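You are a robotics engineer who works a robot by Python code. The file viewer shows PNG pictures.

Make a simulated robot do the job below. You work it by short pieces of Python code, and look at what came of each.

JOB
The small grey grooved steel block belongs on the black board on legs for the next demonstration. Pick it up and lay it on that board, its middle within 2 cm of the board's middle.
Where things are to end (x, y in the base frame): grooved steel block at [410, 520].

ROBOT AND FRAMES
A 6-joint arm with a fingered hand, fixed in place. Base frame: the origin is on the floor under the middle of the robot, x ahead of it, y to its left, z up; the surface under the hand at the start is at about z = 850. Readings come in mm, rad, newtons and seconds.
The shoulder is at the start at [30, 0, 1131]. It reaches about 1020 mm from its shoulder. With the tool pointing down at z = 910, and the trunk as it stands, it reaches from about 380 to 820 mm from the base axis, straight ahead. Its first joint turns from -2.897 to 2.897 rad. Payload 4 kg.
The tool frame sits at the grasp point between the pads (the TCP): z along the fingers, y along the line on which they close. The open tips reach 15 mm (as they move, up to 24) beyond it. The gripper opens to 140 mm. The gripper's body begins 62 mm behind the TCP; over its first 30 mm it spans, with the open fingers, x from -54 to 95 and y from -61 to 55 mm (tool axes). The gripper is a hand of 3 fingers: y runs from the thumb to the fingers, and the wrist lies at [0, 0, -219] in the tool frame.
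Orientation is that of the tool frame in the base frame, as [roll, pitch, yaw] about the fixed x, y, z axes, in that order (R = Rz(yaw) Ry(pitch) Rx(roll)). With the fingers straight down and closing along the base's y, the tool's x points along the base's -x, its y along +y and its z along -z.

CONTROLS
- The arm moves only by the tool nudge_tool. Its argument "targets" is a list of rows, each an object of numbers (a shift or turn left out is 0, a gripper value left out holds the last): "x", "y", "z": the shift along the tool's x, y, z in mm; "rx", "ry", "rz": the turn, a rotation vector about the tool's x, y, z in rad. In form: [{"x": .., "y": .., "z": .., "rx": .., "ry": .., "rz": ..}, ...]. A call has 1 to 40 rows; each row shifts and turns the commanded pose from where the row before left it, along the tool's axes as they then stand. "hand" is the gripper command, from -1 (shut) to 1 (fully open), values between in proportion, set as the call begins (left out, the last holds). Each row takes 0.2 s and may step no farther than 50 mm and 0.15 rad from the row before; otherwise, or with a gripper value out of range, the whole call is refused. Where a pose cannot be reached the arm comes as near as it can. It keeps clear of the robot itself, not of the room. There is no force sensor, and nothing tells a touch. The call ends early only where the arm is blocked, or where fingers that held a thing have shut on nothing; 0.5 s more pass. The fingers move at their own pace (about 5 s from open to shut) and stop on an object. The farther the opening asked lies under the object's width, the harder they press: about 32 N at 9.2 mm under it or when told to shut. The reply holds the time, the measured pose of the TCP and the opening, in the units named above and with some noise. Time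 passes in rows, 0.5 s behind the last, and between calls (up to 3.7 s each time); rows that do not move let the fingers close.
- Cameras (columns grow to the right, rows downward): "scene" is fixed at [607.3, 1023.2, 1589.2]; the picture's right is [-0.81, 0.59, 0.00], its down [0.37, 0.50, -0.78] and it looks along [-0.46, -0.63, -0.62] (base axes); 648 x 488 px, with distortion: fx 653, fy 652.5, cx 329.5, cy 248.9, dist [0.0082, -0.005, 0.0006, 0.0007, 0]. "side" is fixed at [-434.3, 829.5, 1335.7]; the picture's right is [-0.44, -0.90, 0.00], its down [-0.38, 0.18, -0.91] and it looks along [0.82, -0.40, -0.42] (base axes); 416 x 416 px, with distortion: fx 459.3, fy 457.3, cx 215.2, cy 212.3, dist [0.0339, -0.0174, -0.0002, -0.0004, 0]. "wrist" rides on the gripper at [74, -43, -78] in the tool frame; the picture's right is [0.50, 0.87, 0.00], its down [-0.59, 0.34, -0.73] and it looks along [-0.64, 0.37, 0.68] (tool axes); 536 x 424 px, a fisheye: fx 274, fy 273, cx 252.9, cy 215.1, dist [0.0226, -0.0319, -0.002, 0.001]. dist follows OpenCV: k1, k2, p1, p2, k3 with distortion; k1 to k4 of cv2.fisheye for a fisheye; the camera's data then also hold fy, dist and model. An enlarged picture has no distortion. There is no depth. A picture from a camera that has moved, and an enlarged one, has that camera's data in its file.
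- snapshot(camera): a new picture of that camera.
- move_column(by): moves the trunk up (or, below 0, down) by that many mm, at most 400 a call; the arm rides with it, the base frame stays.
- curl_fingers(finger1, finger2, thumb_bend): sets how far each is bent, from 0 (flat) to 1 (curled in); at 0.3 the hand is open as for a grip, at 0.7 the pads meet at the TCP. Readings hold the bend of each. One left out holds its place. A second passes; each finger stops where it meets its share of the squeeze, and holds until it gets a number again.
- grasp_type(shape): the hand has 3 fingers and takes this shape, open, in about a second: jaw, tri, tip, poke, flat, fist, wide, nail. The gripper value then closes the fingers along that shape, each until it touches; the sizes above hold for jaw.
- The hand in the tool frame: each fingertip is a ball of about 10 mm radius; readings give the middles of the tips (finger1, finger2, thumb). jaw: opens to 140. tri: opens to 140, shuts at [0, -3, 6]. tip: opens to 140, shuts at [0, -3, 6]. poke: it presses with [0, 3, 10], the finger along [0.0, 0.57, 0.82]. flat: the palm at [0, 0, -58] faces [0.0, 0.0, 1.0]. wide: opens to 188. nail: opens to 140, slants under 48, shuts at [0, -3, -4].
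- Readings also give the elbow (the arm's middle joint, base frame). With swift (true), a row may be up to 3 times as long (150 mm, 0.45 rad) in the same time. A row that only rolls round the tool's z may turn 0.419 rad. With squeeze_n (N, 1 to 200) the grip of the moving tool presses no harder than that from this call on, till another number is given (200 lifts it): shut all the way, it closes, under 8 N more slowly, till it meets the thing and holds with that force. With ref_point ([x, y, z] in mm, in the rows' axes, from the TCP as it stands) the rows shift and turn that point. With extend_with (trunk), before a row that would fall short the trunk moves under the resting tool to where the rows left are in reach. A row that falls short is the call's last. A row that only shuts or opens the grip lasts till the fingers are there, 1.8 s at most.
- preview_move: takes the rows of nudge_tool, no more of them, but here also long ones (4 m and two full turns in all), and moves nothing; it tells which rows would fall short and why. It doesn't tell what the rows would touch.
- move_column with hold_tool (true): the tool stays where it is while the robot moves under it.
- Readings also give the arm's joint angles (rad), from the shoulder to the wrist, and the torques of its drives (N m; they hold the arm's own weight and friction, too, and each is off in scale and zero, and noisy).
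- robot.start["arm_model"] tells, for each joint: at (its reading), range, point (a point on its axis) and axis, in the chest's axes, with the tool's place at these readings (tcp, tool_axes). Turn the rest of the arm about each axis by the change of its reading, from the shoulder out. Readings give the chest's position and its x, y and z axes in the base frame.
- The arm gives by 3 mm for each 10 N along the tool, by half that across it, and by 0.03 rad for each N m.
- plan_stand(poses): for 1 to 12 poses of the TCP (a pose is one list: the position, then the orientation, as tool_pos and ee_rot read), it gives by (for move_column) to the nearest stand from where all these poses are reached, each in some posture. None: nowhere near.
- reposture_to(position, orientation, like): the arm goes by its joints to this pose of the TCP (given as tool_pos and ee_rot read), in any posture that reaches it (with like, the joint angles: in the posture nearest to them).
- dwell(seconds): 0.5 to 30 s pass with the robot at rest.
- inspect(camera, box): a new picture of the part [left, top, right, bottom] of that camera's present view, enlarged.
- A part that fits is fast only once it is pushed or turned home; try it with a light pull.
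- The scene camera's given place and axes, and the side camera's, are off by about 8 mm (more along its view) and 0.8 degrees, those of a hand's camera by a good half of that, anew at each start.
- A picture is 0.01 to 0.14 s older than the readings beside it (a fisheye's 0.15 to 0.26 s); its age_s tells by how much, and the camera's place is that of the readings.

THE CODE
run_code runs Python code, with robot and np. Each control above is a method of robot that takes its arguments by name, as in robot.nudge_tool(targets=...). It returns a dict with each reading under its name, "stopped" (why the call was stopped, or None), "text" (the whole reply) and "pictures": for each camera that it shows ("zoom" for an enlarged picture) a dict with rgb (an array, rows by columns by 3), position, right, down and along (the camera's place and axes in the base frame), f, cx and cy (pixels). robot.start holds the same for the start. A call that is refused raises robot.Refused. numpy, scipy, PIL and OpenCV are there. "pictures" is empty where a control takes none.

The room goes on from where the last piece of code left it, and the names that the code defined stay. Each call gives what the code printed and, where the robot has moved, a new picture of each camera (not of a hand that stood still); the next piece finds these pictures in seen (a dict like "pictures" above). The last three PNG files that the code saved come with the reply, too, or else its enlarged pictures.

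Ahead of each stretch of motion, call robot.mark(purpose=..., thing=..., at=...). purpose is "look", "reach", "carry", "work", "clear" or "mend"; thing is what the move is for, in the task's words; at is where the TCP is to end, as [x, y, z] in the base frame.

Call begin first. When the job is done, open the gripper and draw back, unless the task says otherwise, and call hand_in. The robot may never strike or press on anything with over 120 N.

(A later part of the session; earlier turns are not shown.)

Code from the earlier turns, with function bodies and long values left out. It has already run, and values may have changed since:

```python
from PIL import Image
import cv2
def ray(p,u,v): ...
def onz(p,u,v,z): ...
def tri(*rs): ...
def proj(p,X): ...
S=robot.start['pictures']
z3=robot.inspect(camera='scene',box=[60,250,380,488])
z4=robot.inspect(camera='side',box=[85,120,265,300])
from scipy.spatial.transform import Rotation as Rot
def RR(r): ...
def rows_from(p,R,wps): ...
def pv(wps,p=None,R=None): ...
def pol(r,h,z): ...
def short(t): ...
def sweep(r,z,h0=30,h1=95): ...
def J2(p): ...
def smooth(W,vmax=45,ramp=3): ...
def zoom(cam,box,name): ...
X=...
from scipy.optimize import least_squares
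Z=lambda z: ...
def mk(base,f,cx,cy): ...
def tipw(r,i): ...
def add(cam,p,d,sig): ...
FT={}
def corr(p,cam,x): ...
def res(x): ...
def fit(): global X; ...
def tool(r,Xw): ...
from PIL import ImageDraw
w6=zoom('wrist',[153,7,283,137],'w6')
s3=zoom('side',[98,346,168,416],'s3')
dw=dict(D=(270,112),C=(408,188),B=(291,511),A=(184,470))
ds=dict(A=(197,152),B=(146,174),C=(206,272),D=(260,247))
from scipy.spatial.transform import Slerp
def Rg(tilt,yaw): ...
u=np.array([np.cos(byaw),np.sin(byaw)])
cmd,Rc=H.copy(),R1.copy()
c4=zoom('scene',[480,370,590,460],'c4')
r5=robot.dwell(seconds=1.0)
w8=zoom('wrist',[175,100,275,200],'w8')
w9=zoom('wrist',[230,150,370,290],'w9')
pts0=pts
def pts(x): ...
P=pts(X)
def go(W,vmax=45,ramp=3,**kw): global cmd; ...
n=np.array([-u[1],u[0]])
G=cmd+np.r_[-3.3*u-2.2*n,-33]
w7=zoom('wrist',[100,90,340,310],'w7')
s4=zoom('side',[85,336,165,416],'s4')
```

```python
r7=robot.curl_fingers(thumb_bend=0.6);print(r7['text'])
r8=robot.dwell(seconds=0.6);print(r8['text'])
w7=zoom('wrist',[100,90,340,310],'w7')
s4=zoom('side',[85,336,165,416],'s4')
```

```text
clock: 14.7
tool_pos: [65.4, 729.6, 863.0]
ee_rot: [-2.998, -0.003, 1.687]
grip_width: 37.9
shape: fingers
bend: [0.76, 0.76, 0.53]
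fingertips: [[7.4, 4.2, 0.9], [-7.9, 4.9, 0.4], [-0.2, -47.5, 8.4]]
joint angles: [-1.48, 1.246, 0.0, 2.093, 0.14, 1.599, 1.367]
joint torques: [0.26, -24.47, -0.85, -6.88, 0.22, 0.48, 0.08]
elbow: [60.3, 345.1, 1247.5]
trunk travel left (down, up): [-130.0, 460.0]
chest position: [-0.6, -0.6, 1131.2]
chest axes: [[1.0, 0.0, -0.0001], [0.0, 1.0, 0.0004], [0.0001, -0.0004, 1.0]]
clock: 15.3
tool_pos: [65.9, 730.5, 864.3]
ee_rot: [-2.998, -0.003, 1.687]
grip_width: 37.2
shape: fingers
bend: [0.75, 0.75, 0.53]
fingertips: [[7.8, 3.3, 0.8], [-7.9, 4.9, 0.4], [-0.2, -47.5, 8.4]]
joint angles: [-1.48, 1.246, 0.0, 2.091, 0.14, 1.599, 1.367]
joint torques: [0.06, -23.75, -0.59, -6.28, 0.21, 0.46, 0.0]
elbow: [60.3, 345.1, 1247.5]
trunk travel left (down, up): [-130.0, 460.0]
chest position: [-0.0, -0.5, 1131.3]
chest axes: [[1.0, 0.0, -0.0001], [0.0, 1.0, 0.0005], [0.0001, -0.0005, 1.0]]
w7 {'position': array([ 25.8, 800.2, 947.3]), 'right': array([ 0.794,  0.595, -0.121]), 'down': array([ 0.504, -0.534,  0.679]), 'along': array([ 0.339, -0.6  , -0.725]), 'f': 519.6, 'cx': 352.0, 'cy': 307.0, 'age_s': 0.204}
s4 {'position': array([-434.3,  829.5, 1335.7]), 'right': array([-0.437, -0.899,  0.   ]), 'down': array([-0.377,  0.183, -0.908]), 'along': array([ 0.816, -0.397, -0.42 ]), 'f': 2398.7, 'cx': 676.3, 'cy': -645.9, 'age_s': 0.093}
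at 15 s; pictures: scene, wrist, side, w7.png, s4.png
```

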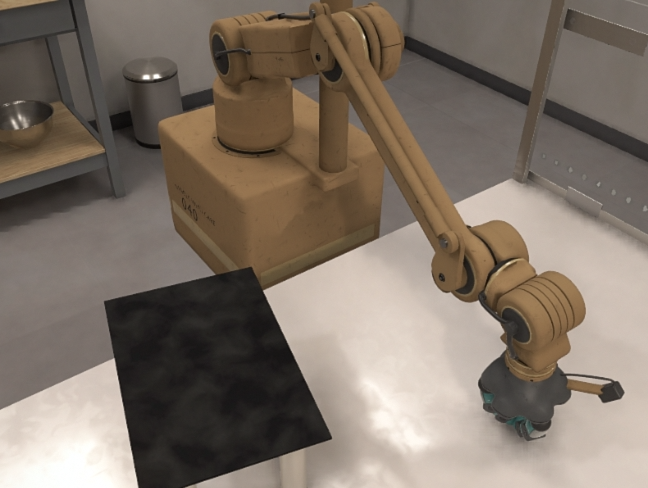

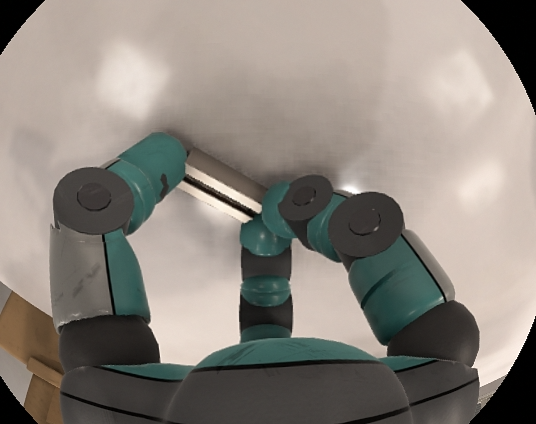

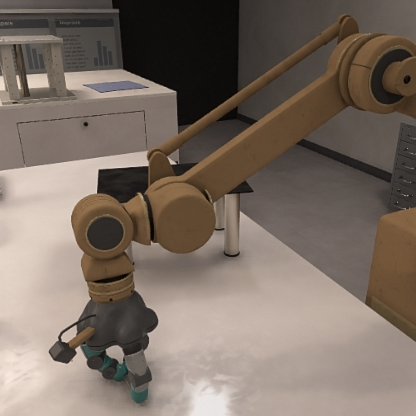

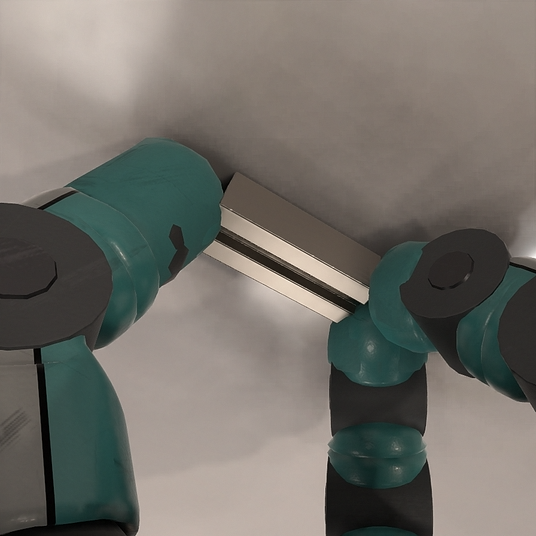

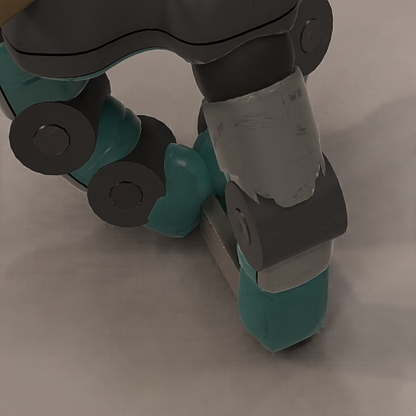

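```python
wg=w7
robot.mark(purpose='carry',thing='grooved steel block',at=[float(cmd[0]),float(cmd[1]),float(cmd[2]+40)])
r9=go([cmd+[0,0,40]],vmax=8,ramp=1)
w7=zoom('wrist',[100,90,340,310],'w7')
s4=zoom('side',[75,316,175,416],'s4')
```

```text
None clock: 16.9
tool_pos: [64.9, 730.3, 898.4]
ee_rot: [-2.999, -0.003, 1.687]
grip_width: 23.1
shape: fingers
bend: [0.75, 0.63, 0.57]
fingertips: [[5.7, 3.4, 2.0], [-13.2, 7.2, 8.5], [-0.2, -34.2, 7.5]]
joint angles: [-1.482, 1.182, 0.0, 2.046, 0.14, 1.599, 1.368]
joint torques: [0.82, -27.55, -0.67, -10.56, 0.29, -0.05, 0.02]
elbow: [62.7, 334.5, 1268.2]
joints allow a turn about the tool's z of: [1.571, -4.363]
trunk travel left (down, up): [-130.0, 460.0]
chest position: [0.7, 0.3, 1130.7]
chest axes: [[1.0, 0.0, 0.0], [0.0, 1.0, -0.0004], [0.0, 0.0004, 1.0]]
w7 {'position': array([ 24.6, 799.7, 983.1]), 'right': array([ 0.794,  0.596, -0.121]), 'down': array([ 0.504, -0.534,  0.678]), 'along': array([ 0.34 , -0.6  , -0.725]), 'f': 519.6, 'cx': 352.0, 'cy': 307.0, 'age_s': 0.232}
s4 {'position': array([-434.3,  829.5, 1335.7]), 'right': array([-0.437, -0.899,  0.   ]), 'down': array([-0.377,  0.183, -0.908]), 'along': array([ 0.816, -0.397, -0.42 ]), 'f': 1916.2, 'cx': 582.2, 'cy': -432.7, 'age_s': 0.088}
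at 17 s; pictures: scene, wrist, side, w7.png, s4.png
```

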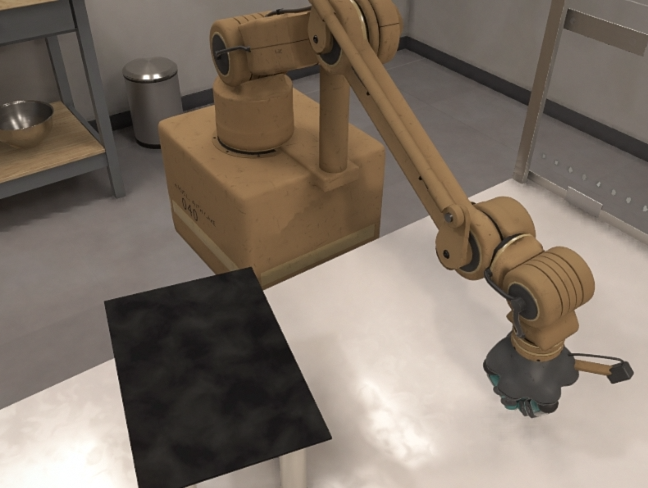

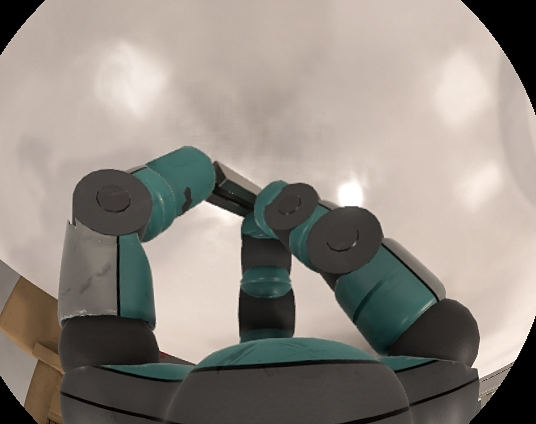

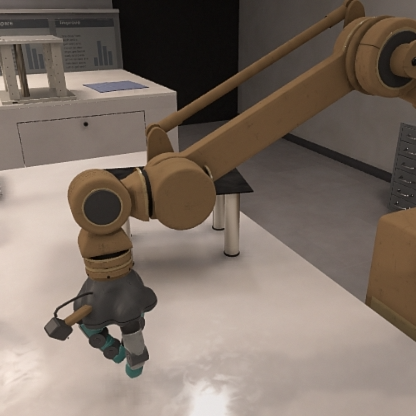

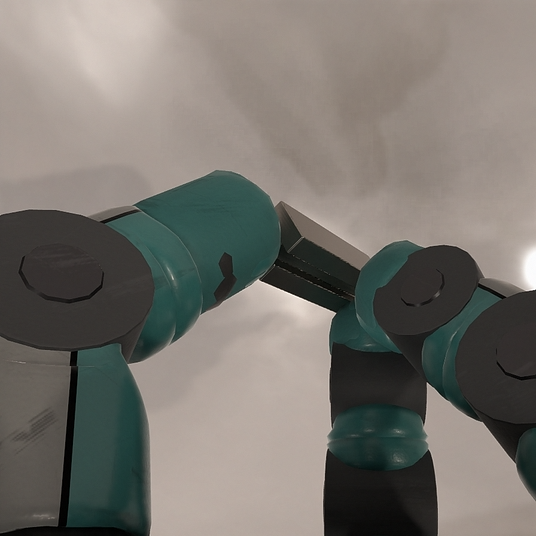

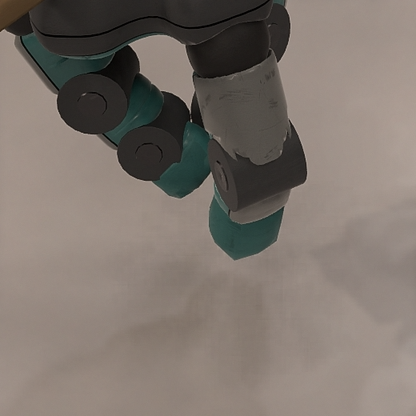

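```python
wa=zoom('wrist',[190,135,300,245],'wa')
r10=robot.dwell(seconds=1.0);print(r10['text'])
wb=zoom('wrist',[190,135,300,245],'wb')
c5=zoom('scene',[480,365,580,440],'c5')
```

```text
wa {'position': array([ 24.6, 799.7, 983.1]), 'right': array([ 0.794,  0.596, -0.121]), 'down': array([ 0.504, -0.534,  0.678]), 'along': array([ 0.34 , -0.6  , -0.725]), 'f': 1279.7, 'cx': 307.3, 'cy': 392.5, 'age_s': 0.232}
clock: 17.9
tool_pos: [65.0, 730.4, 898.0]
ee_rot: [-2.999, -0.003, 1.687]
grip_width: 23.1
shape: fingers
bend: [0.75, 0.63, 0.57]
fingertips: [[5.7, 3.4, 2.0], [-13.2, 7.2, 8.5], [-0.2, -34.2, 7.5]]
joint angles: [-1.482, 1.182, 0.0, 2.046, 0.14, 1.599, 1.368]
joint torques: [0.96, -27.19, -0.37, -10.6, 0.28, -0.06, 0.07]
elbow: [61.8, 334.0, 1265.0]
trunk travel left (down, up): [-130.0, 460.0]
chest position: [0.8, 0.4, 1130.7]
chest axes: [[1.0, 0.0, -0.0001], [0.0, 1.0, -0.0004], [0.0001, 0.0004, 1.0]]
wb {'position': array([ 24.7, 799.8, 982.8]), 'right': array([ 0.794,  0.596, -0.121]), 'down': array([ 0.504, -0.534,  0.678]), 'along': array([ 0.339, -0.6  , -0.725]), 'f': 1279.7, 'cx': 307.3, 'cy': 392.5, 'age_s': 0.229}
c5 {'position': array([ 607.3, 1023.2, 1589.2]), 'right': array([-0.807,  0.591,  0.   ]), 'down': array([ 0.367,  0.501, -0.784]), 'along': array([-0.463, -0.632, -0.621]), 'f': 4242.6, 'cx': -975.8, 'cy': -752.8, 'age_s': 0.083}
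at 18 s; pictures: scene, wrist, side, wa.png, wb.png, c5.png
```

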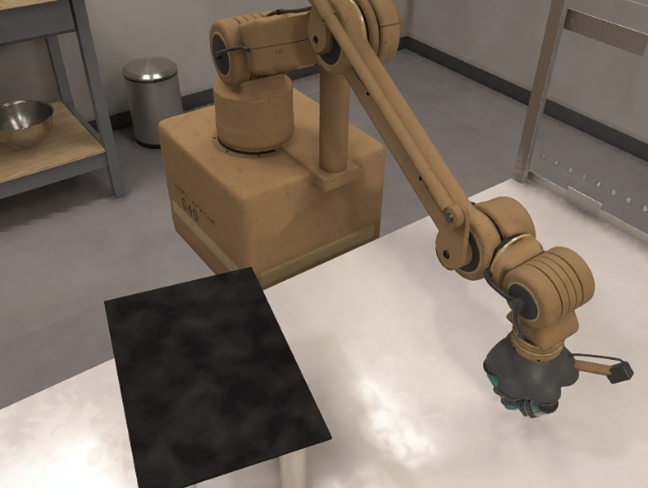

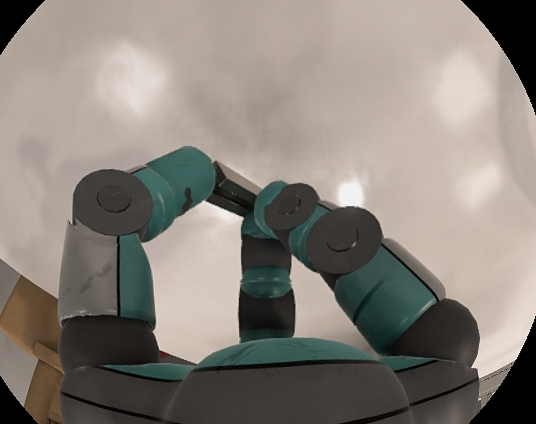

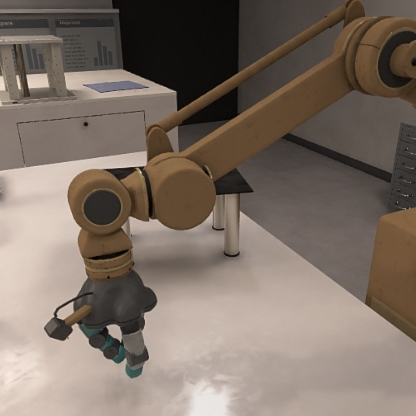

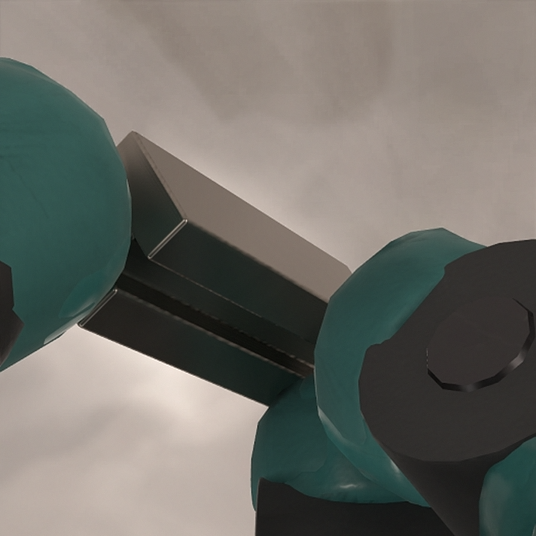

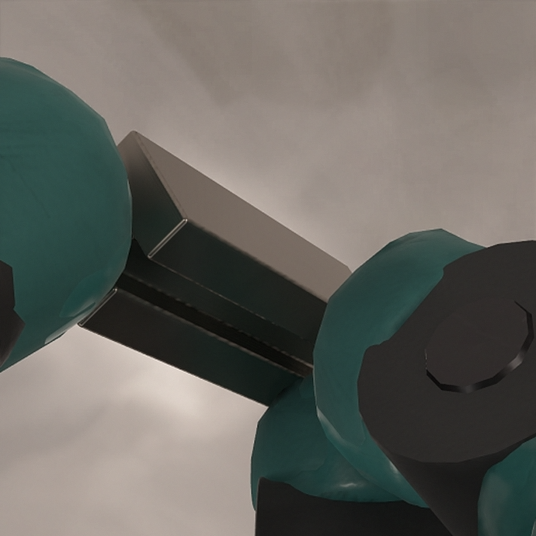

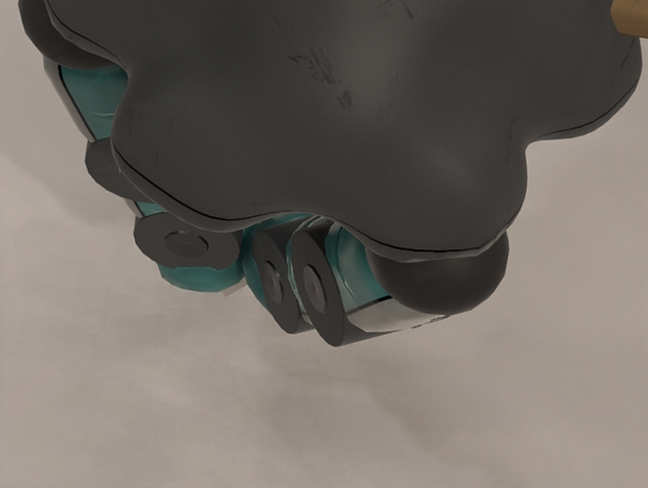

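```python
L_,W_b,H_=X[22:25]
loc={}
for k,(i,j) in dict(A=(1,-1),B=(1,1),C=(-1,1),D=(-1,-1)).items():
    loc[k]=np.array([i*L_/2,j*W_b/2,H_/2]);loc[k.lower()]=np.array([i*L_/2,j*W_b/2,-H_/2])
def posefit(cam,ptsobs,edges,extra=(),x0=None):
    def f(y):
        Rb=Rot.from_rotvec(y[3:]).as_matrix();pp=lambda k,c=cam:proj(c,y[:3]+Rb@loc[k]);o=[]
        for k,uv in ptsobs.items(): o+=list(pp(k)-uv)
        for (k1,k2),uv in edges:
            a,b=pp(k1),pp(k2);d=(b-a)/np.linalg.norm(b-a);e=np.array(uv)-a;o.append(d[0]*e[1]-d[1]*e[0])
        for c,k,uv in extra: o+=list((pp(k,c)-uv)*.3)
        return o
    s=least_squares(f,x0,x_scale='jac');return s
for extra in ((),[(corr(c5,0,X),'a',(226,296))]):
    s=posefit(corr(wb,2,X),dict(C=(187,218),D=(77,325),c=(134,130)),[('cb',(348,266)),('CB',(326,301)),('DA',(268,405)),('cd',(117,147))],extra,np.array([55,728,890,0,0,.11]))
    Rb=Rot.from_rotvec(s.x[3:]).as_matrix();bc=s.x[:3]
    print(s.x,Rot.from_matrix(Rb).as_euler('xyz',degrees=True),s.fun)
    print('centre in tool',tool(r10,bc),{k:tool(r10,bc+Rb@loc[k]).round(1) for k in 'abcd'})
    print({k:proj(corr(c5,0,X),bc+Rb@loc[k]).round() for k in 'ABab'})
k=tri(ray(corr(wb,2,X),478,341),ray(corr(s4,1,X),148,158));print('knuckle1',k,tool(r10,k[0]))
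k=tri(ray(corr(w7,2,X),407,295),ray(corr(s4,1,X),180,168));print('tip1',k,tool(r10,k[0]))
k=tri(ray(corr(w7,2,X),222,232),ray(corr(s4,1,X),245,224));print('thumb',k,tool(r10,k[0]))
```

```text
[ 52.362 720.841 884.755  -0.268   0.529  -0.23 ] [-20.413  27.635 -18.672] [-1.096  1.214  1.791 -0.63  -0.179 -0.91   0.16   0.206 -1.058 -0.416]
centre in tool [ -8.069 -11.644  15.028] {'a': array([-21.7,  -0.8,  24.7]), 'b': array([-9.6,  3.1, 28.3]), 'c': array([  4. , -27.5,  16. ]), 'd': array([ -8.1, -31.4,  12.5])}
{'A': array([183., 236.]), 'B': array([219., 292.]), 'a': array([186., 245.]), 'b': array([222., 301.])}
[ 52.38  722.294 886.454  -0.26    0.505  -0.213] [-19.388  26.594 -17.158] [ -1.728   0.796   0.671   1.035   1.176  -2.021   3.659   1.398  -2.491
   0.008  -9.963 -14.931]
centre in tool [ -6.623 -11.7    13.325] {'a': array([-20. ,  -0.4,  22.8]), 'b': array([-7.8,  3.4, 26.3]), 'c': array([  5.1, -27.7,  14.7]), 'd': array([ -7.1, -31.5,  11.2])}
{'A': array([191., 236.]), 'B': array([227., 292.]), 'a': array([193., 246.]), 'b': array([229., 302.])}
knuckle1 (array([ 61.788, 746.49 , 905.012]), [0.9, 0.9]) [16.375 -2.3   -6.704]
tip1 (array([ 67.294, 735.212, 893.063]), [1.7, 1.7]) [4.499 3.511 4.498]
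thumb (array([ 27.588, 724.882, 897.081]), [1.1, 1.1]) [ -1.146 -37.286   6.278]
at 18 s; pictures: none, as the robot has not moved
```

```python
def contacts(bc,Rb):
    for i in range(3):
        q=Rb.T@(tipw(r10,i)-bc);c=np.clip(q,-X[22:25]/2,X[22:25]/2);print(i,q,c,np.linalg.norm(q-c))
contacts(bc,Rb)
g=lambda p:cv2.cvtColor(p['rgb'],cv2.COLOR_RGB2GRAY).astype(np.float32)
print(cv2.phaseCorrelate(g(wa)[110:400,135:300],g(wb)[110:400,135:300]))
wc=zoom('wrist',[200,150,290,240],'wc')
c6=zoom('scene',[490,390,550,435],'c6')
def overlay(p,cam,name,bc,Rb,gam=.6,crop=None,sc=1):
    im=Image.fromarray((255*(p['rgb']/255.)**gam).astype(np.uint8));o=np.zeros(2)
    if crop: im=im.crop(crop);o=np.array(crop[:2])
    im=im.resize((int(im.width*sc),int(im.height*sc)),Image.BICUBIC);d=ImageDraw.Draw(im);c=corr(p,cam,X)
    for k in loc:
        q=(proj(c,bc+Rb@loc[k])-o+.5)*sc-.5;d.ellipse([q[0]-2,q[1]-2,q[0]+2,q[1]+2],fill='red');d.text(q+4,k,fill='yellow')
    for i in range(3):
        q=(proj(c,tipw(r10,i))-o+.5)*sc-.5;d.ellipse([q[0]-2,q[1]-2,q[0]+2,q[1]+2],fill='blue')
    im.save(name)
overlay(wc,2,'o1.png',bc,Rb,sc=1.8);overlay(c6,0,'o2.png',bc,Rb,crop=(180,120,480,345),sc=3)
s5=zoom('side',[85,325,155,395],'s5');import os;os.remove('s5.png');overlay(s5,1,'o3.png',bc,Rb,sc=2)
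```

```text
0 [ 5.03  12.703 17.929] [5.03  6.596 5.956] 13.440892998986381
1 [17.316 -1.94  10.961] [17.316 -1.94   5.956] 5.005409252507087
2 [-23.873  -2.015  -2.73 ] [-17.811  -2.015  -2.73 ] 6.061425619509997
((0.044547628445855025, -0.13228603927515792), 0.97566658811216)
wc {'position': array([ 24.7, 799.8, 982.8]), 'right': array([ 0.794,  0.596, -0.121]), 'down': array([ 0.504, -0.534,  0.678]), 'along': array([ 0.339, -0.6  , -0.725]), 'f': 1586.0, 'cx': 315.7, 'cy': 389.3, 'age_s': 0.229}
c6 {'position': array([ 607.3, 1023.2, 1589.2]), 'right': array([-0.807,  0.591,  0.   ]), 'down': array([ 0.367,  0.501, -0.784]), 'along': array([-0.463, -0.632, -0.621]), 'f': 7065.8, 'cx': -1732.9, 'cy': -1524.1, 'age_s': 0.083}
s5 {'position': array([-434.3,  829.5, 1335.7]), 'right': array([-0.437, -0.899,  0.   ]), 'down': array([-0.377,  0.183, -0.908]), 'along': array([ 0.816, -0.397, -0.42 ]), 'f': 2736.1, 'cx': 772.1, 'cy': -671.3, 'age_s': 0.084}
at 18 s; pictures: o1.png, o2.png, o3.png
```

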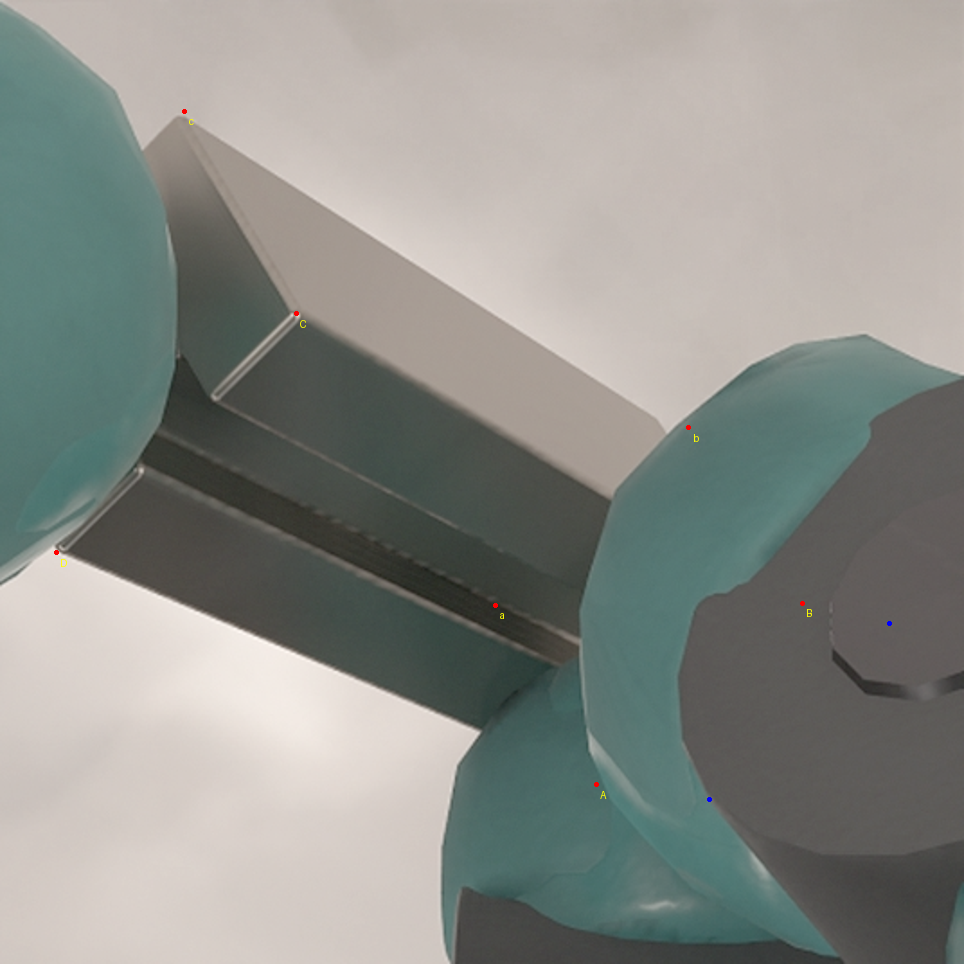

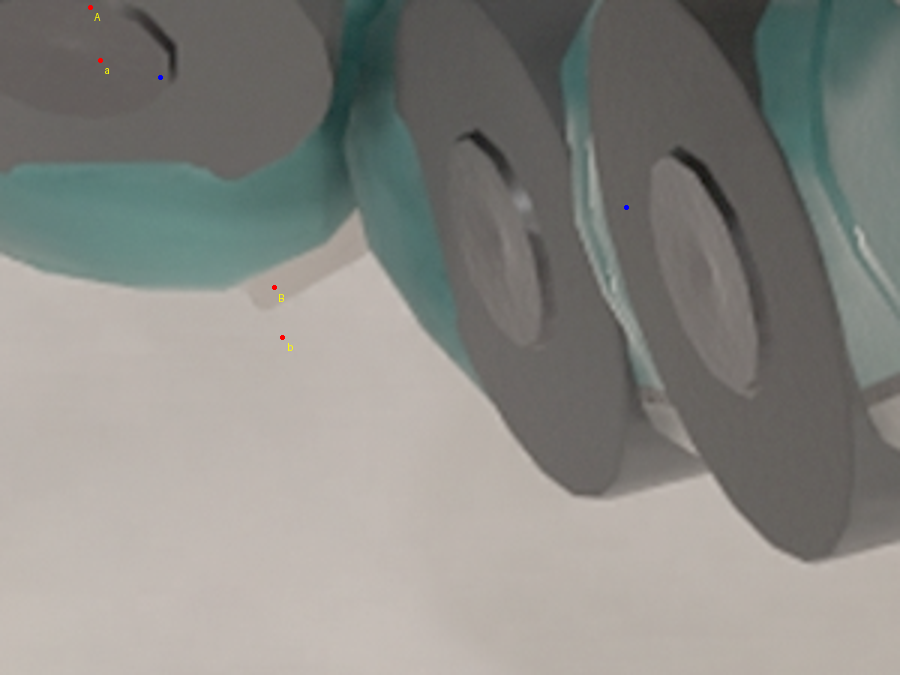

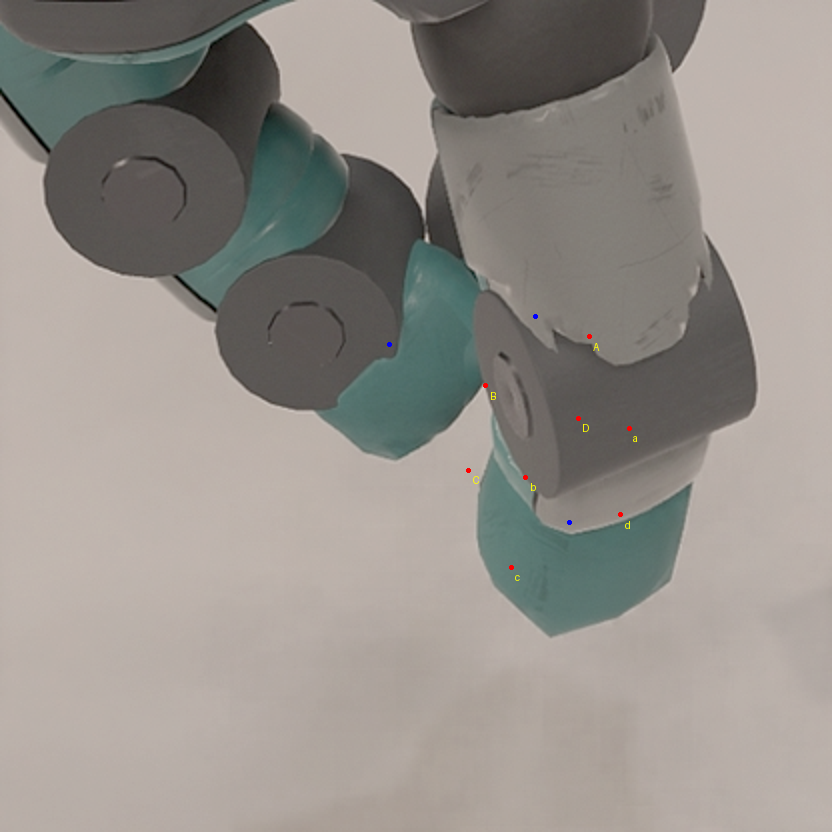

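```python
s=posefit(corr(wc,2,X),{k:np.array(v)/1.8 for k,v in dict(C=(298,314),D=(53,550),c=(182,113),b=(657,416)).items()},[(k,np.array(v)/1.8) for k,v in [('CB',(610,499)),('DA',(480,729)),('cd',(143,151))]],[(corr(c6,0,X),'b',(268,224))],s.x)
Rb=Rot.from_rotvec(s.x[3:]).as_matrix();bc=s.x[:3];print(s.x,Rot.from_matrix(Rb).as_euler('xyz',degrees=True),s.fun);contacts(bc,Rb)
bt=tool(r10,bc);Rbt=RR(r10).T@Rb
e=Rot.from_matrix(Rb).as_euler('xyz',degrees=True)
best=None
for yw in range(-40,10):
    Rn=Rot.from_euler('xyz',[0,14,yw],degrees=True).as_matrix()@Rbt.T
    a_=Rot.from_matrix(Rc.T@Rn).magnitude()
    if best is None or a_<best[0]: best=(a_,yw,Rn)
R2=best[2];print(np.degrees(best[0]),best[1],R2)
cor={k:bt+Rbt@loc[k] for k in loc}
print({k:round((R2@v)[2],1) for k,v in cor.items()},[round((R2@np.array(t))[2]-10,1) for t in r10['fingertips']],'thumb open',(R2@[0,-46,8.5])[2]-11,'cam',R2@[95,-55,-78])
low=min((R2@v)[2] for v in cor.values())
T=np.r_[np.array([409.3,520.3])-(R2@bt)[:2],1004.3-low];print('place TCP',T)
Hh=T+[0,0,14]
pp=smooth([cmd,[125,700,950],[215,645,1040],[310,585,1068],[385,540,1058],Hh],vmax=26,ramp=4)
N=len(pp);sl=Slerp([0,1],Rot.from_matrix([Rc,R2]))
tt=np.clip(np.arange(1,N+1)/(N*0.7),0,1);tt=tt*tt*(3-2*tt)
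wps=[(p,sl(t).as_matrix()) for p,t in zip(pp,tt)]
Rbd=Rot.from_euler('z',X[28]).as_matrix()
def dboard(q):
    l=Rbd.T@(q-[409,520,1004]);return np.linalg.norm(l-np.clip(l,[-100,-150,-160],[100,150,0]))
hp=list(cor.values())+[np.array([r_*np.cos(a),r_*np.sin(a),z]) for r_,z in((50,10),(70,-25),(75,-65)) for a in np.linspace(0,6.28,16)]+[np.array([105,-60,-70])]
for p,Rq in wps: print(p.round(),round(min(dboard(p+Rq@h) for h in hp)))
print(pv(wps+[(T,None),(T+[0,0,110],None)],cmd,Rc))
```

```text
[ 52.063 721.024 885.022  -0.258   0.54   -0.24 ] [-20.105  28.233 -19.303] [-0.095  1.578  1.24  -0.433 -0.747 -1.216  0.219  0.145  0.355 -1.085
 -0.91  -0.921  1.64 ]
0 [ 3.283 13.695 19.621] [3.283 6.596 5.956] 15.399238610569473
1 [16.138 -0.707 13.201] [16.138 -0.707  5.956] 7.245446656702794
2 [-24.486  -1.736  -2.049] [-17.811  -1.736  -2.049] 6.675056044086812
23.422248912832735 -12 [[-0.15   0.972  0.179]
 [ 0.967  0.106  0.233]
 [ 0.207  0.208 -0.956]]
{'A': np.float64(-16.8), 'a': np.float64(-28.4), 'B': np.float64(-16.8), 'b': np.float64(-28.4), 'C': np.float64(-8.2), 'c': np.float64(-19.7), 'D': np.float64(-8.2), 'd': np.float64(-19.7)} [np.float64(-10.0), np.float64(-19.4), np.float64(-24.3)] thumb open -28.701716200144034 cam [-81.676  67.881  82.796]
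place TCP [ 417.094  525.711 1032.654]
[ 70. 727. 902.] 199
[ 77. 724. 908.] 191
[ 88. 718. 917.] 179
[103. 711. 930.] 164
[121. 702. 946.] 146
[138. 693. 963.] 130
[154. 684. 981.] 118
[170. 674. 999.] 102
[ 186.  663. 1016.] 91
[ 204.  652. 1032.] 83
[ 222.  640. 1045.] 69
[ 243.  628. 1054.] 57
[ 264.  614. 1061.] 50
[ 285.  601. 1066.] 45
[ 307.  587. 1068.] 36
[ 329.  573. 1068.] 36
[ 350.  559. 1066.] 33
[ 372.  547. 1062.] 29
[ 390.  538. 1056.] 24
[ 404.  531. 1052.] 19
[ 413.  528. 1048.] 16
[ 417.  526. 1047.] 14
every row is in reach
at 18 s; pictures: scene, wrist, side
```

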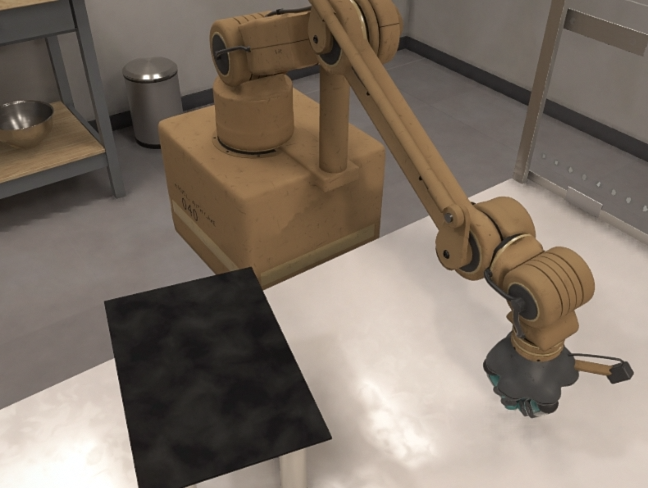

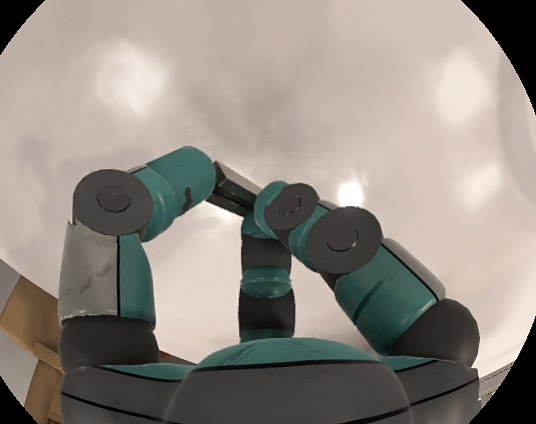

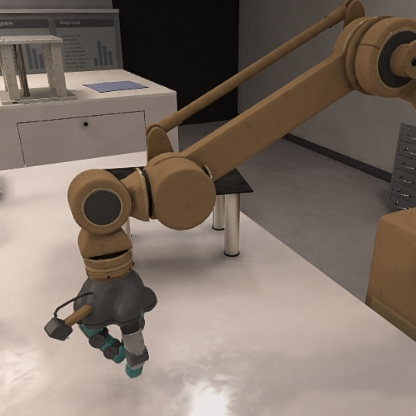

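```python
tt=np.clip((np.arange(1,N+1)-11)/(N-11),0,1);tt=tt*tt*(3-2*tt)
wps=[(p,sl(t).as_matrix()) for p,t in zip(pp,tt)]
cl=[round(min(dboard(p+Rq@h) for h in hp)) for p,Rq in wps];print(cl);assert min(cl)>=12
t=pv(wps,cmd,Rc);assert t.startswith('every'),t
robot.mark(purpose='carry',thing='grooved steel block',at=[float(v) for v in T])
r11=robot.nudge_tool(targets=rows_from(cmd,Rc,wps));cmd,Rc=pp[-1].copy(),R2.copy();print(r11['stopped'],r11['text'])
wd=zoom('wrist',[170,120,310,260],'wd')
q=proj(S['side'],[409,520,1025]);s6=zoom('side',[int(q[0]-35),int(q[1]-35),int(q[0]+35),int(q[1]+35)],'s6')
q=proj(S['scene'],[409,520,1025]);c7=zoom('scene',[int(q[0]-54),int(q[1]-40),int(q[0]+54),int(q[1]+41)],'c7')
```

```text
[198, 190, 178, 162, 142, 125, 111, 99, 85, 74, 68, 53, 45, 48, 37, 35, 33, 29, 24, 19, 16, 14]
None clock: 22.8
tool_pos: [416.5, 526.2, 1046.4]
ee_rot: [2.929, -0.202, 1.728]
grip_width: 23.1
shape: fingers
bend: [0.75, 0.63, 0.57]
fingertips: [[5.7, 3.4, 2.0], [-13.2, 7.2, 8.5], [-0.2, -34.2, 7.5]]
joint angles: [-0.941, 0.593, 0.0, 2.124, -0.01, 1.278, 0.808]
joint torques: [0.96, -20.07, -0.42, -10.38, 0.06, -0.43, 0.03]
elbow: [151.0, 166.4, 1435.8]
joints allow a turn about the tool's z of: [2.094, -3.665]
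trunk travel left (down, up): [-130.0, 460.0]
chest position: [0.8, 0.2, 1130.7]
chest axes: [[1.0, 0.0, -0.0001], [0.0, 1.0, -0.0002], [0.0001, 0.0002, 1.0]]
wd {'position': array([ 347.7,  577.6, 1126.4]), 'right': array([0.765, 0.579, 0.281]), 'down': array([ 0.288, -0.699,  0.655]), 'along': array([ 0.576, -0.42 , -0.701]), 'f': 983.9, 'cx': 319.4, 'cy': 367.6, 'age_s': 0.229}
s6 {'position': array([-434.3,  829.5, 1335.7]), 'right': array([-0.437, -0.899,  0.   ]), 'down': array([-0.377,  0.183, -0.908]), 'along': array([ 0.816, -0.397, -0.42 ]), 'f': 2720.0, 'cx': 469.2, 'cy': 477.0, 'age_s': 0.084}
c7 {'position': array([ 607.3, 1023.2, 1589.2]), 'right': array([-0.807,  0.591,  0.   ]), 'down': array([ 0.367,  0.501, -0.784]), 'along': array([-0.463, -0.632, -0.621]), 'f': 3918.5, 'cx': 1034.9, 'cy': -359.8, 'age_s': 0.082}
at 23 s; pictures: scene, wrist, side, wd.png, s6.png, c7.png
```

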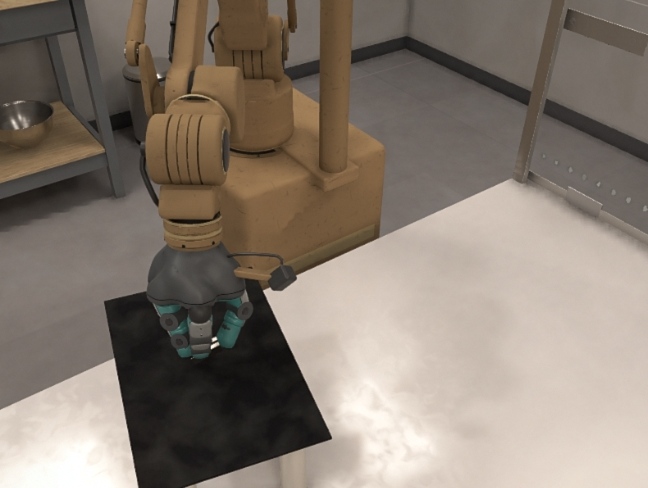

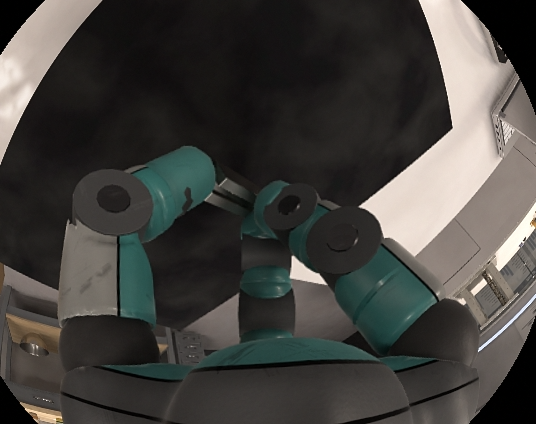

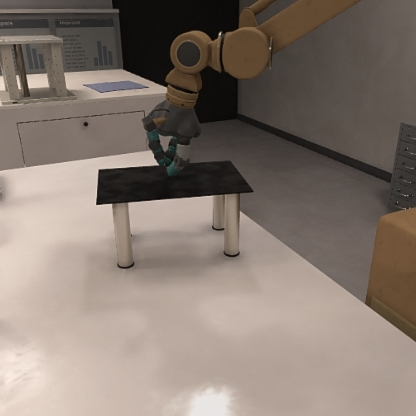

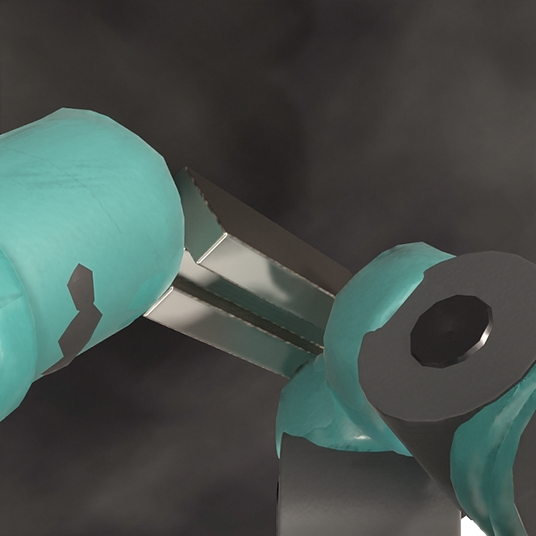

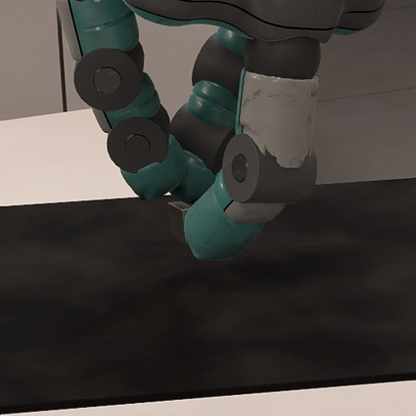

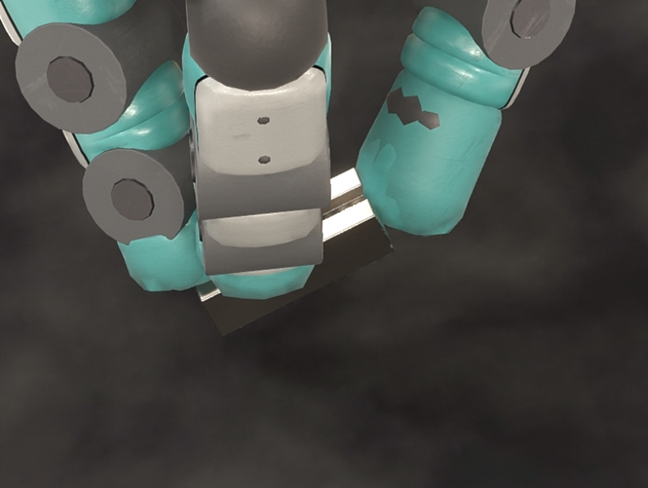

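```python
ob2=[(corr(c7,0,X),dict(B=(201,301),b=(221,335),C=(376,215),c=(395,250),D=(355,168)),1.5),(corr(s6,1,X),dict(B=(168,203),b=(169,236),C=(181,209)),1.5),(corr(wd,2,X),dict(C=(228,232),D=(144,315),c=(186,167)),8)]
def f(y):
    Rb=Rot.from_rotvec(y[3:]).as_matrix()
    return np.concatenate([(proj(c,y[:3]+Rb@loc[k])-uv)/sg for c,d,sg in ob2 for k,uv in d.items()])
s2_=least_squares(f,[409,520,1028,0,.25,-.2],x_scale='jac');Rb2=Rot.from_rotvec(s2_.x[3:]).as_matrix()
print(s2_.x[:3],Rot.from_matrix(Rb2).as_euler('xyz',degrees=True),s2_.fun.round(1));print({k:(s2_.x[:3]+Rb2@loc[k]).round(1) for k in 'abcd'})
print('expected',np.array(r11['tool_pos'])+RR(r11)@bt)
for a_,b_ in (((89,106),(335,93)),((388,37),(389,163)),((551,381),(26,193))):
    print(tri(ray(corr(Z(z3),0,X),*a_),ray(corr(Z(z4),1,X),*b_)))
print('P4',tri(ray(corr(seen['wrist'],2,X),452.5,128),ray(corr(Z(z4),1,X),32,114)),pts(X)['P4'])
print('thumb',tri(ray(corr(c7,0,X),417,177),ray(corr(s6,1,X),215,230)))
```

```text
[ 408.895  524.009 1027.528] [ -2.027  13.29  -11.214] [ 0.6 -0.4  1.   0.8  0.1  0.  -0.2  1.  -0.1 -0.3 -0.3 -0.9  1.8 -0.6
  1.1  0.6  1.1  0.9  1.3  0.9  1.   0.4]
{'a': array([ 423.3,  514.2, 1017.9]), 'b': array([ 425.7,  527.2, 1017.4]), 'c': array([ 391.7,  533.9, 1025.6]), 'd': array([ 389.3,  521. , 1026.1])}
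expected [ 408.715  520.63  1028.177]
(array([ 466.545,  350.501, 1004.51 ]), [0.0, 0.0])
(array([ 275.371,  400.088, 1004.553]), [0.0, 0.0])
(array([ 349.452,  689.749, 1005.119]), [0.2, 0.2])
P4 (array([ 539.7  ,  640.4  , 1004.827]), [0.4, 0.4]) [ 540.685  640.712 1004.932]
thumb (array([ 381.951,  526.747, 1033.238]), [0.6, 0.6])
at 23 s; pictures: none, as the robot has not moved
```

```python
T=cmd+[0,-2,-12.8]
robot.mark(purpose='carry',thing='grooved steel block',at=[float(v) for v in T])
r12=go([T],vmax=4,ramp=2)
robot.mark(purpose='clear',thing='grooved steel block',at=[float(v) for v in T])
r13=robot.curl_fingers(thumb_bend=0.48);print(r13['text'])
wd=zoom('wrist',[140,105,310,275],'wd')
q=proj(S['side'],[409,520,1020]);s6=zoom('side',[int(q[0]-35),int(q[1]-35),int(q[0]+35),int(q[1]+35)],'s6')
q=proj(S['scene'],[409,520,1020]);c7=zoom('scene',[int(q[0]-54),int(q[1]-40),int(q[0]+54),int(q[1]+41)],'c7')
```

```text
None clock: 24.4
tool_pos: [418.5, 525.8, 1034.3]
ee_rot: [2.927, -0.203, 1.727]
grip_width: 23.0
shape: fingers
bend: [0.75, 0.63, 0.57]
fingertips: [[5.7, 3.4, 2.0], [-13.2, 7.2, 8.5], [-0.2, -34.2, 7.5]]
joint angles: [-0.937, 0.611, 0.0, 2.155, -0.01, 1.278, 0.805]
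joint torques: [0.32, -19.45, -0.61, -10.33, 0.09, -0.38, 0.07]
elbow: [152.1, 167.1, 1428.0]
joints allow a turn about the tool's z of: [2.094, -3.665]
trunk travel left (down, up): [-130.0, 460.0]
chest position: [0.9, 0.1, 1130.7]
chest axes: [[1.0, 0.0, -0.0002], [0.0, 1.0, -0.0002], [0.0002, 0.0002, 1.0]]
clock: 25.4
tool_pos: [418.3, 526.2, 1034.1]
ee_rot: [2.929, -0.202, 1.727]
grip_width: 37.1
shape: fingers
bend: [0.74, 0.67, 0.48]
fingertips: [[4.7, 2.9, 2.7], [-11.8, 6.6, 7.2], [0.8, -48.5, 4.6]]
joint angles: [-0.939, 0.611, 0.0, 2.155, -0.01, 1.278, 0.805]
joint torques: [1.04, -19.88, -0.45, -10.19, 0.18, -0.35, 0.05]
elbow: [152.4, 170.4, 1430.9]
trunk travel left (down, up): [-130.0, 460.0]
chest position: [0.9, 0.2, 1130.7]
chest axes: [[1.0, 0.0, -0.0002], [0.0, 1.0, -0.0003], [0.0002, 0.0002, 1.0]]
wd {'position': array([ 350.7,  575. , 1114.8]), 'right': array([0.767, 0.577, 0.282]), 'down': array([ 0.286, -0.7  ,  0.654]), 'along': array([ 0.575, -0.421, -0.702]), 'f': 778.2, 'cx': 360.9, 'cy': 352.1, 'age_s': 0.203}
s6 {'position': array([-434.3,  829.5, 1335.7]), 'right': array([-0.437, -0.899,  0.   ]), 'down': array([-0.377,  0.183, -0.908]), 'along': array([ 0.816, -0.397, -0.42 ]), 'f': 2720.0, 'cx': 469.2, 'cy': 465.3, 'age_s': 0.092}
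c7 {'position': array([ 607.3, 1023.2, 1589.2]), 'right': array([-0.807,  0.591,  0.   ]), 'down': array([ 0.367,  0.501, -0.784]), 'along': array([-0.463, -0.632, -0.621]), 'f': 3918.5, 'cx': 1028.9, 'cy': -378.0, 'age_s': 0.09}
at 25 s; pictures: scene, wrist, side, wd.png, s6.png, c7.png
```

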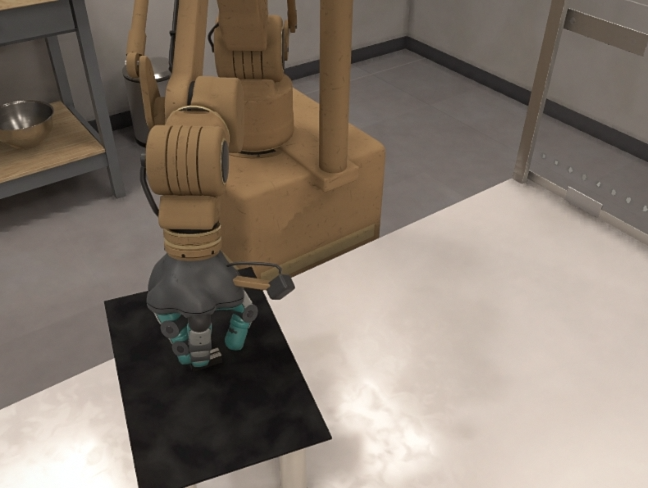

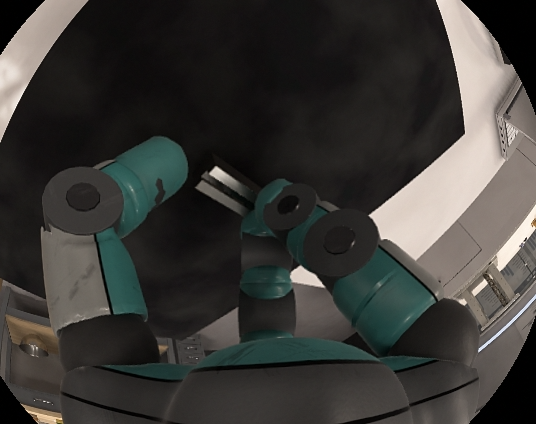

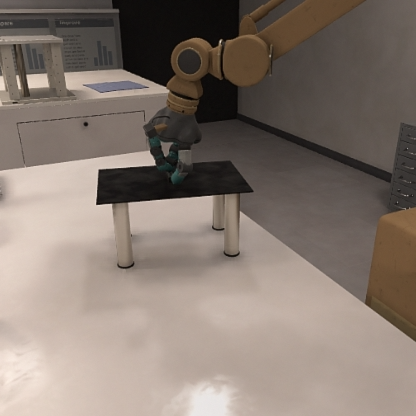

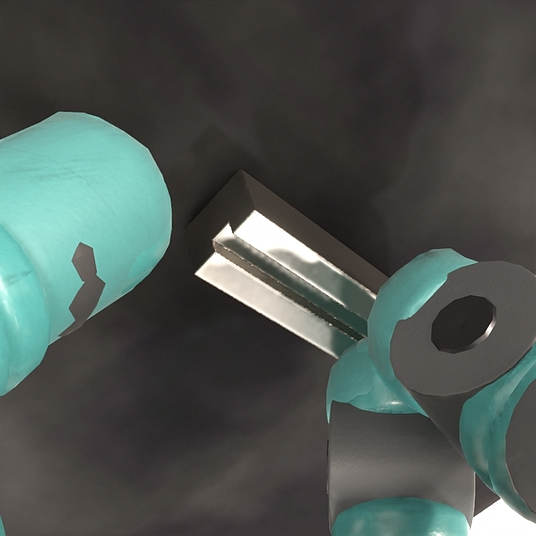

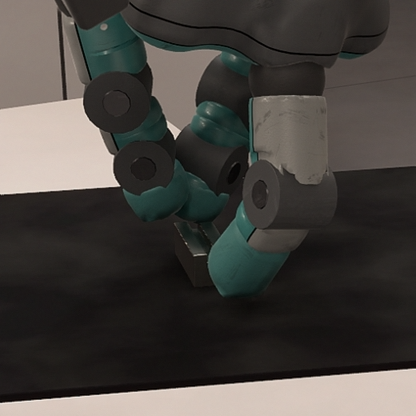

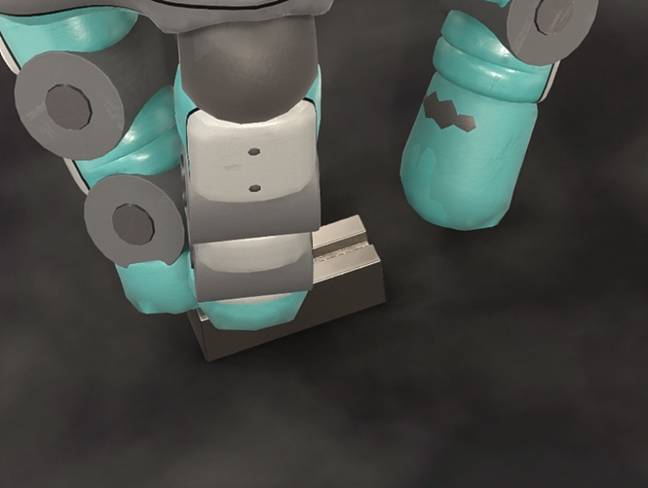

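```python
E=cmd+[0,0,130]
robot.mark(purpose='clear',thing='grooved steel block',at=[float(v) for v in E])
r14=go([E],vmax=18,ramp=1,hand=1)
if r14['grip_width']<135:
    r15=robot.dwell(seconds=float(max(.5,(140-r14['grip_width'])/28+.2)));print(r15['text'])
q=proj(S['side'],[409,520,1010]);s6=zoom('side',[int(q[0]-35),int(q[1]-35),int(q[0]+35),int(q[1]+35)],'s6')
q=proj(S['scene'],[409,520,1010]);c7=zoom('scene',[int(q[0]-54),int(q[1]-40),int(q[0]+54),int(q[1]+41)],'c7')
c8=zoom('scene',[60,250,380,488],'c8')
```

```text
None clock: 27.6
tool_pos: [417.3, 525.9, 1161.9]
ee_rot: [2.929, -0.202, 1.727]
grip_width: 140.2
shape: nail
bend: [0.29, 0.29, 0.3]
fingertips: [[69.6, 39.9, 5.6], [-69.3, 40.0, 5.6], [0.3, -79.3, 6.0]]
joint angles: [-0.939, 0.468, 0.0, 1.824, -0.01, 1.278, 0.806]
joint torques: [0.26, -19.45, -0.42, -11.76, 0.05, -0.56, 0.05]
elbow: [128.3, 133.7, 1455.9]
joints allow a turn about the tool's z of: [2.094, -3.665]
trunk travel left (down, up): [-130.0, 460.0]
chest position: [0.9, 0.2, 1130.7]
chest axes: [[1.0, 0.0, -0.0002], [0.0, 1.0, -0.0002], [0.0002, 0.0002, 1.0]]
s6 {'position': array([-434.3,  829.5, 1335.7]), 'right': array([-0.437, -0.899,  0.   ]), 'down': array([-0.377,  0.183, -0.908]), 'along': array([ 0.816, -0.397, -0.42 ]), 'f': 2720.0, 'cx': 469.2, 'cy': 441.3, 'age_s': 0.101}
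c7 {'position': array([ 607.3, 1023.2, 1589.2]), 'right': array([-0.807,  0.591,  0.   ]), 'down': array([ 0.367,  0.501, -0.784]), 'along': array([-0.463, -0.632, -0.621]), 'f': 3918.5, 'cx': 1028.9, 'cy': -413.9, 'age_s': 0.099}
c8 {'position': array([ 607.3, 1023.2, 1589.2]), 'right': array([-0.807,  0.591,  0.   ]), 'down': array([ 0.367,  0.501, -0.784]), 'along': array([-0.463, -0.632, -0.621]), 'f': 1322.9, 'cx': 545.6, 'cy': 0.6, 'age_s': 0.099}
at 28 s; pictures: scene, wrist, side, s6.png, c7.png, c8.png
```

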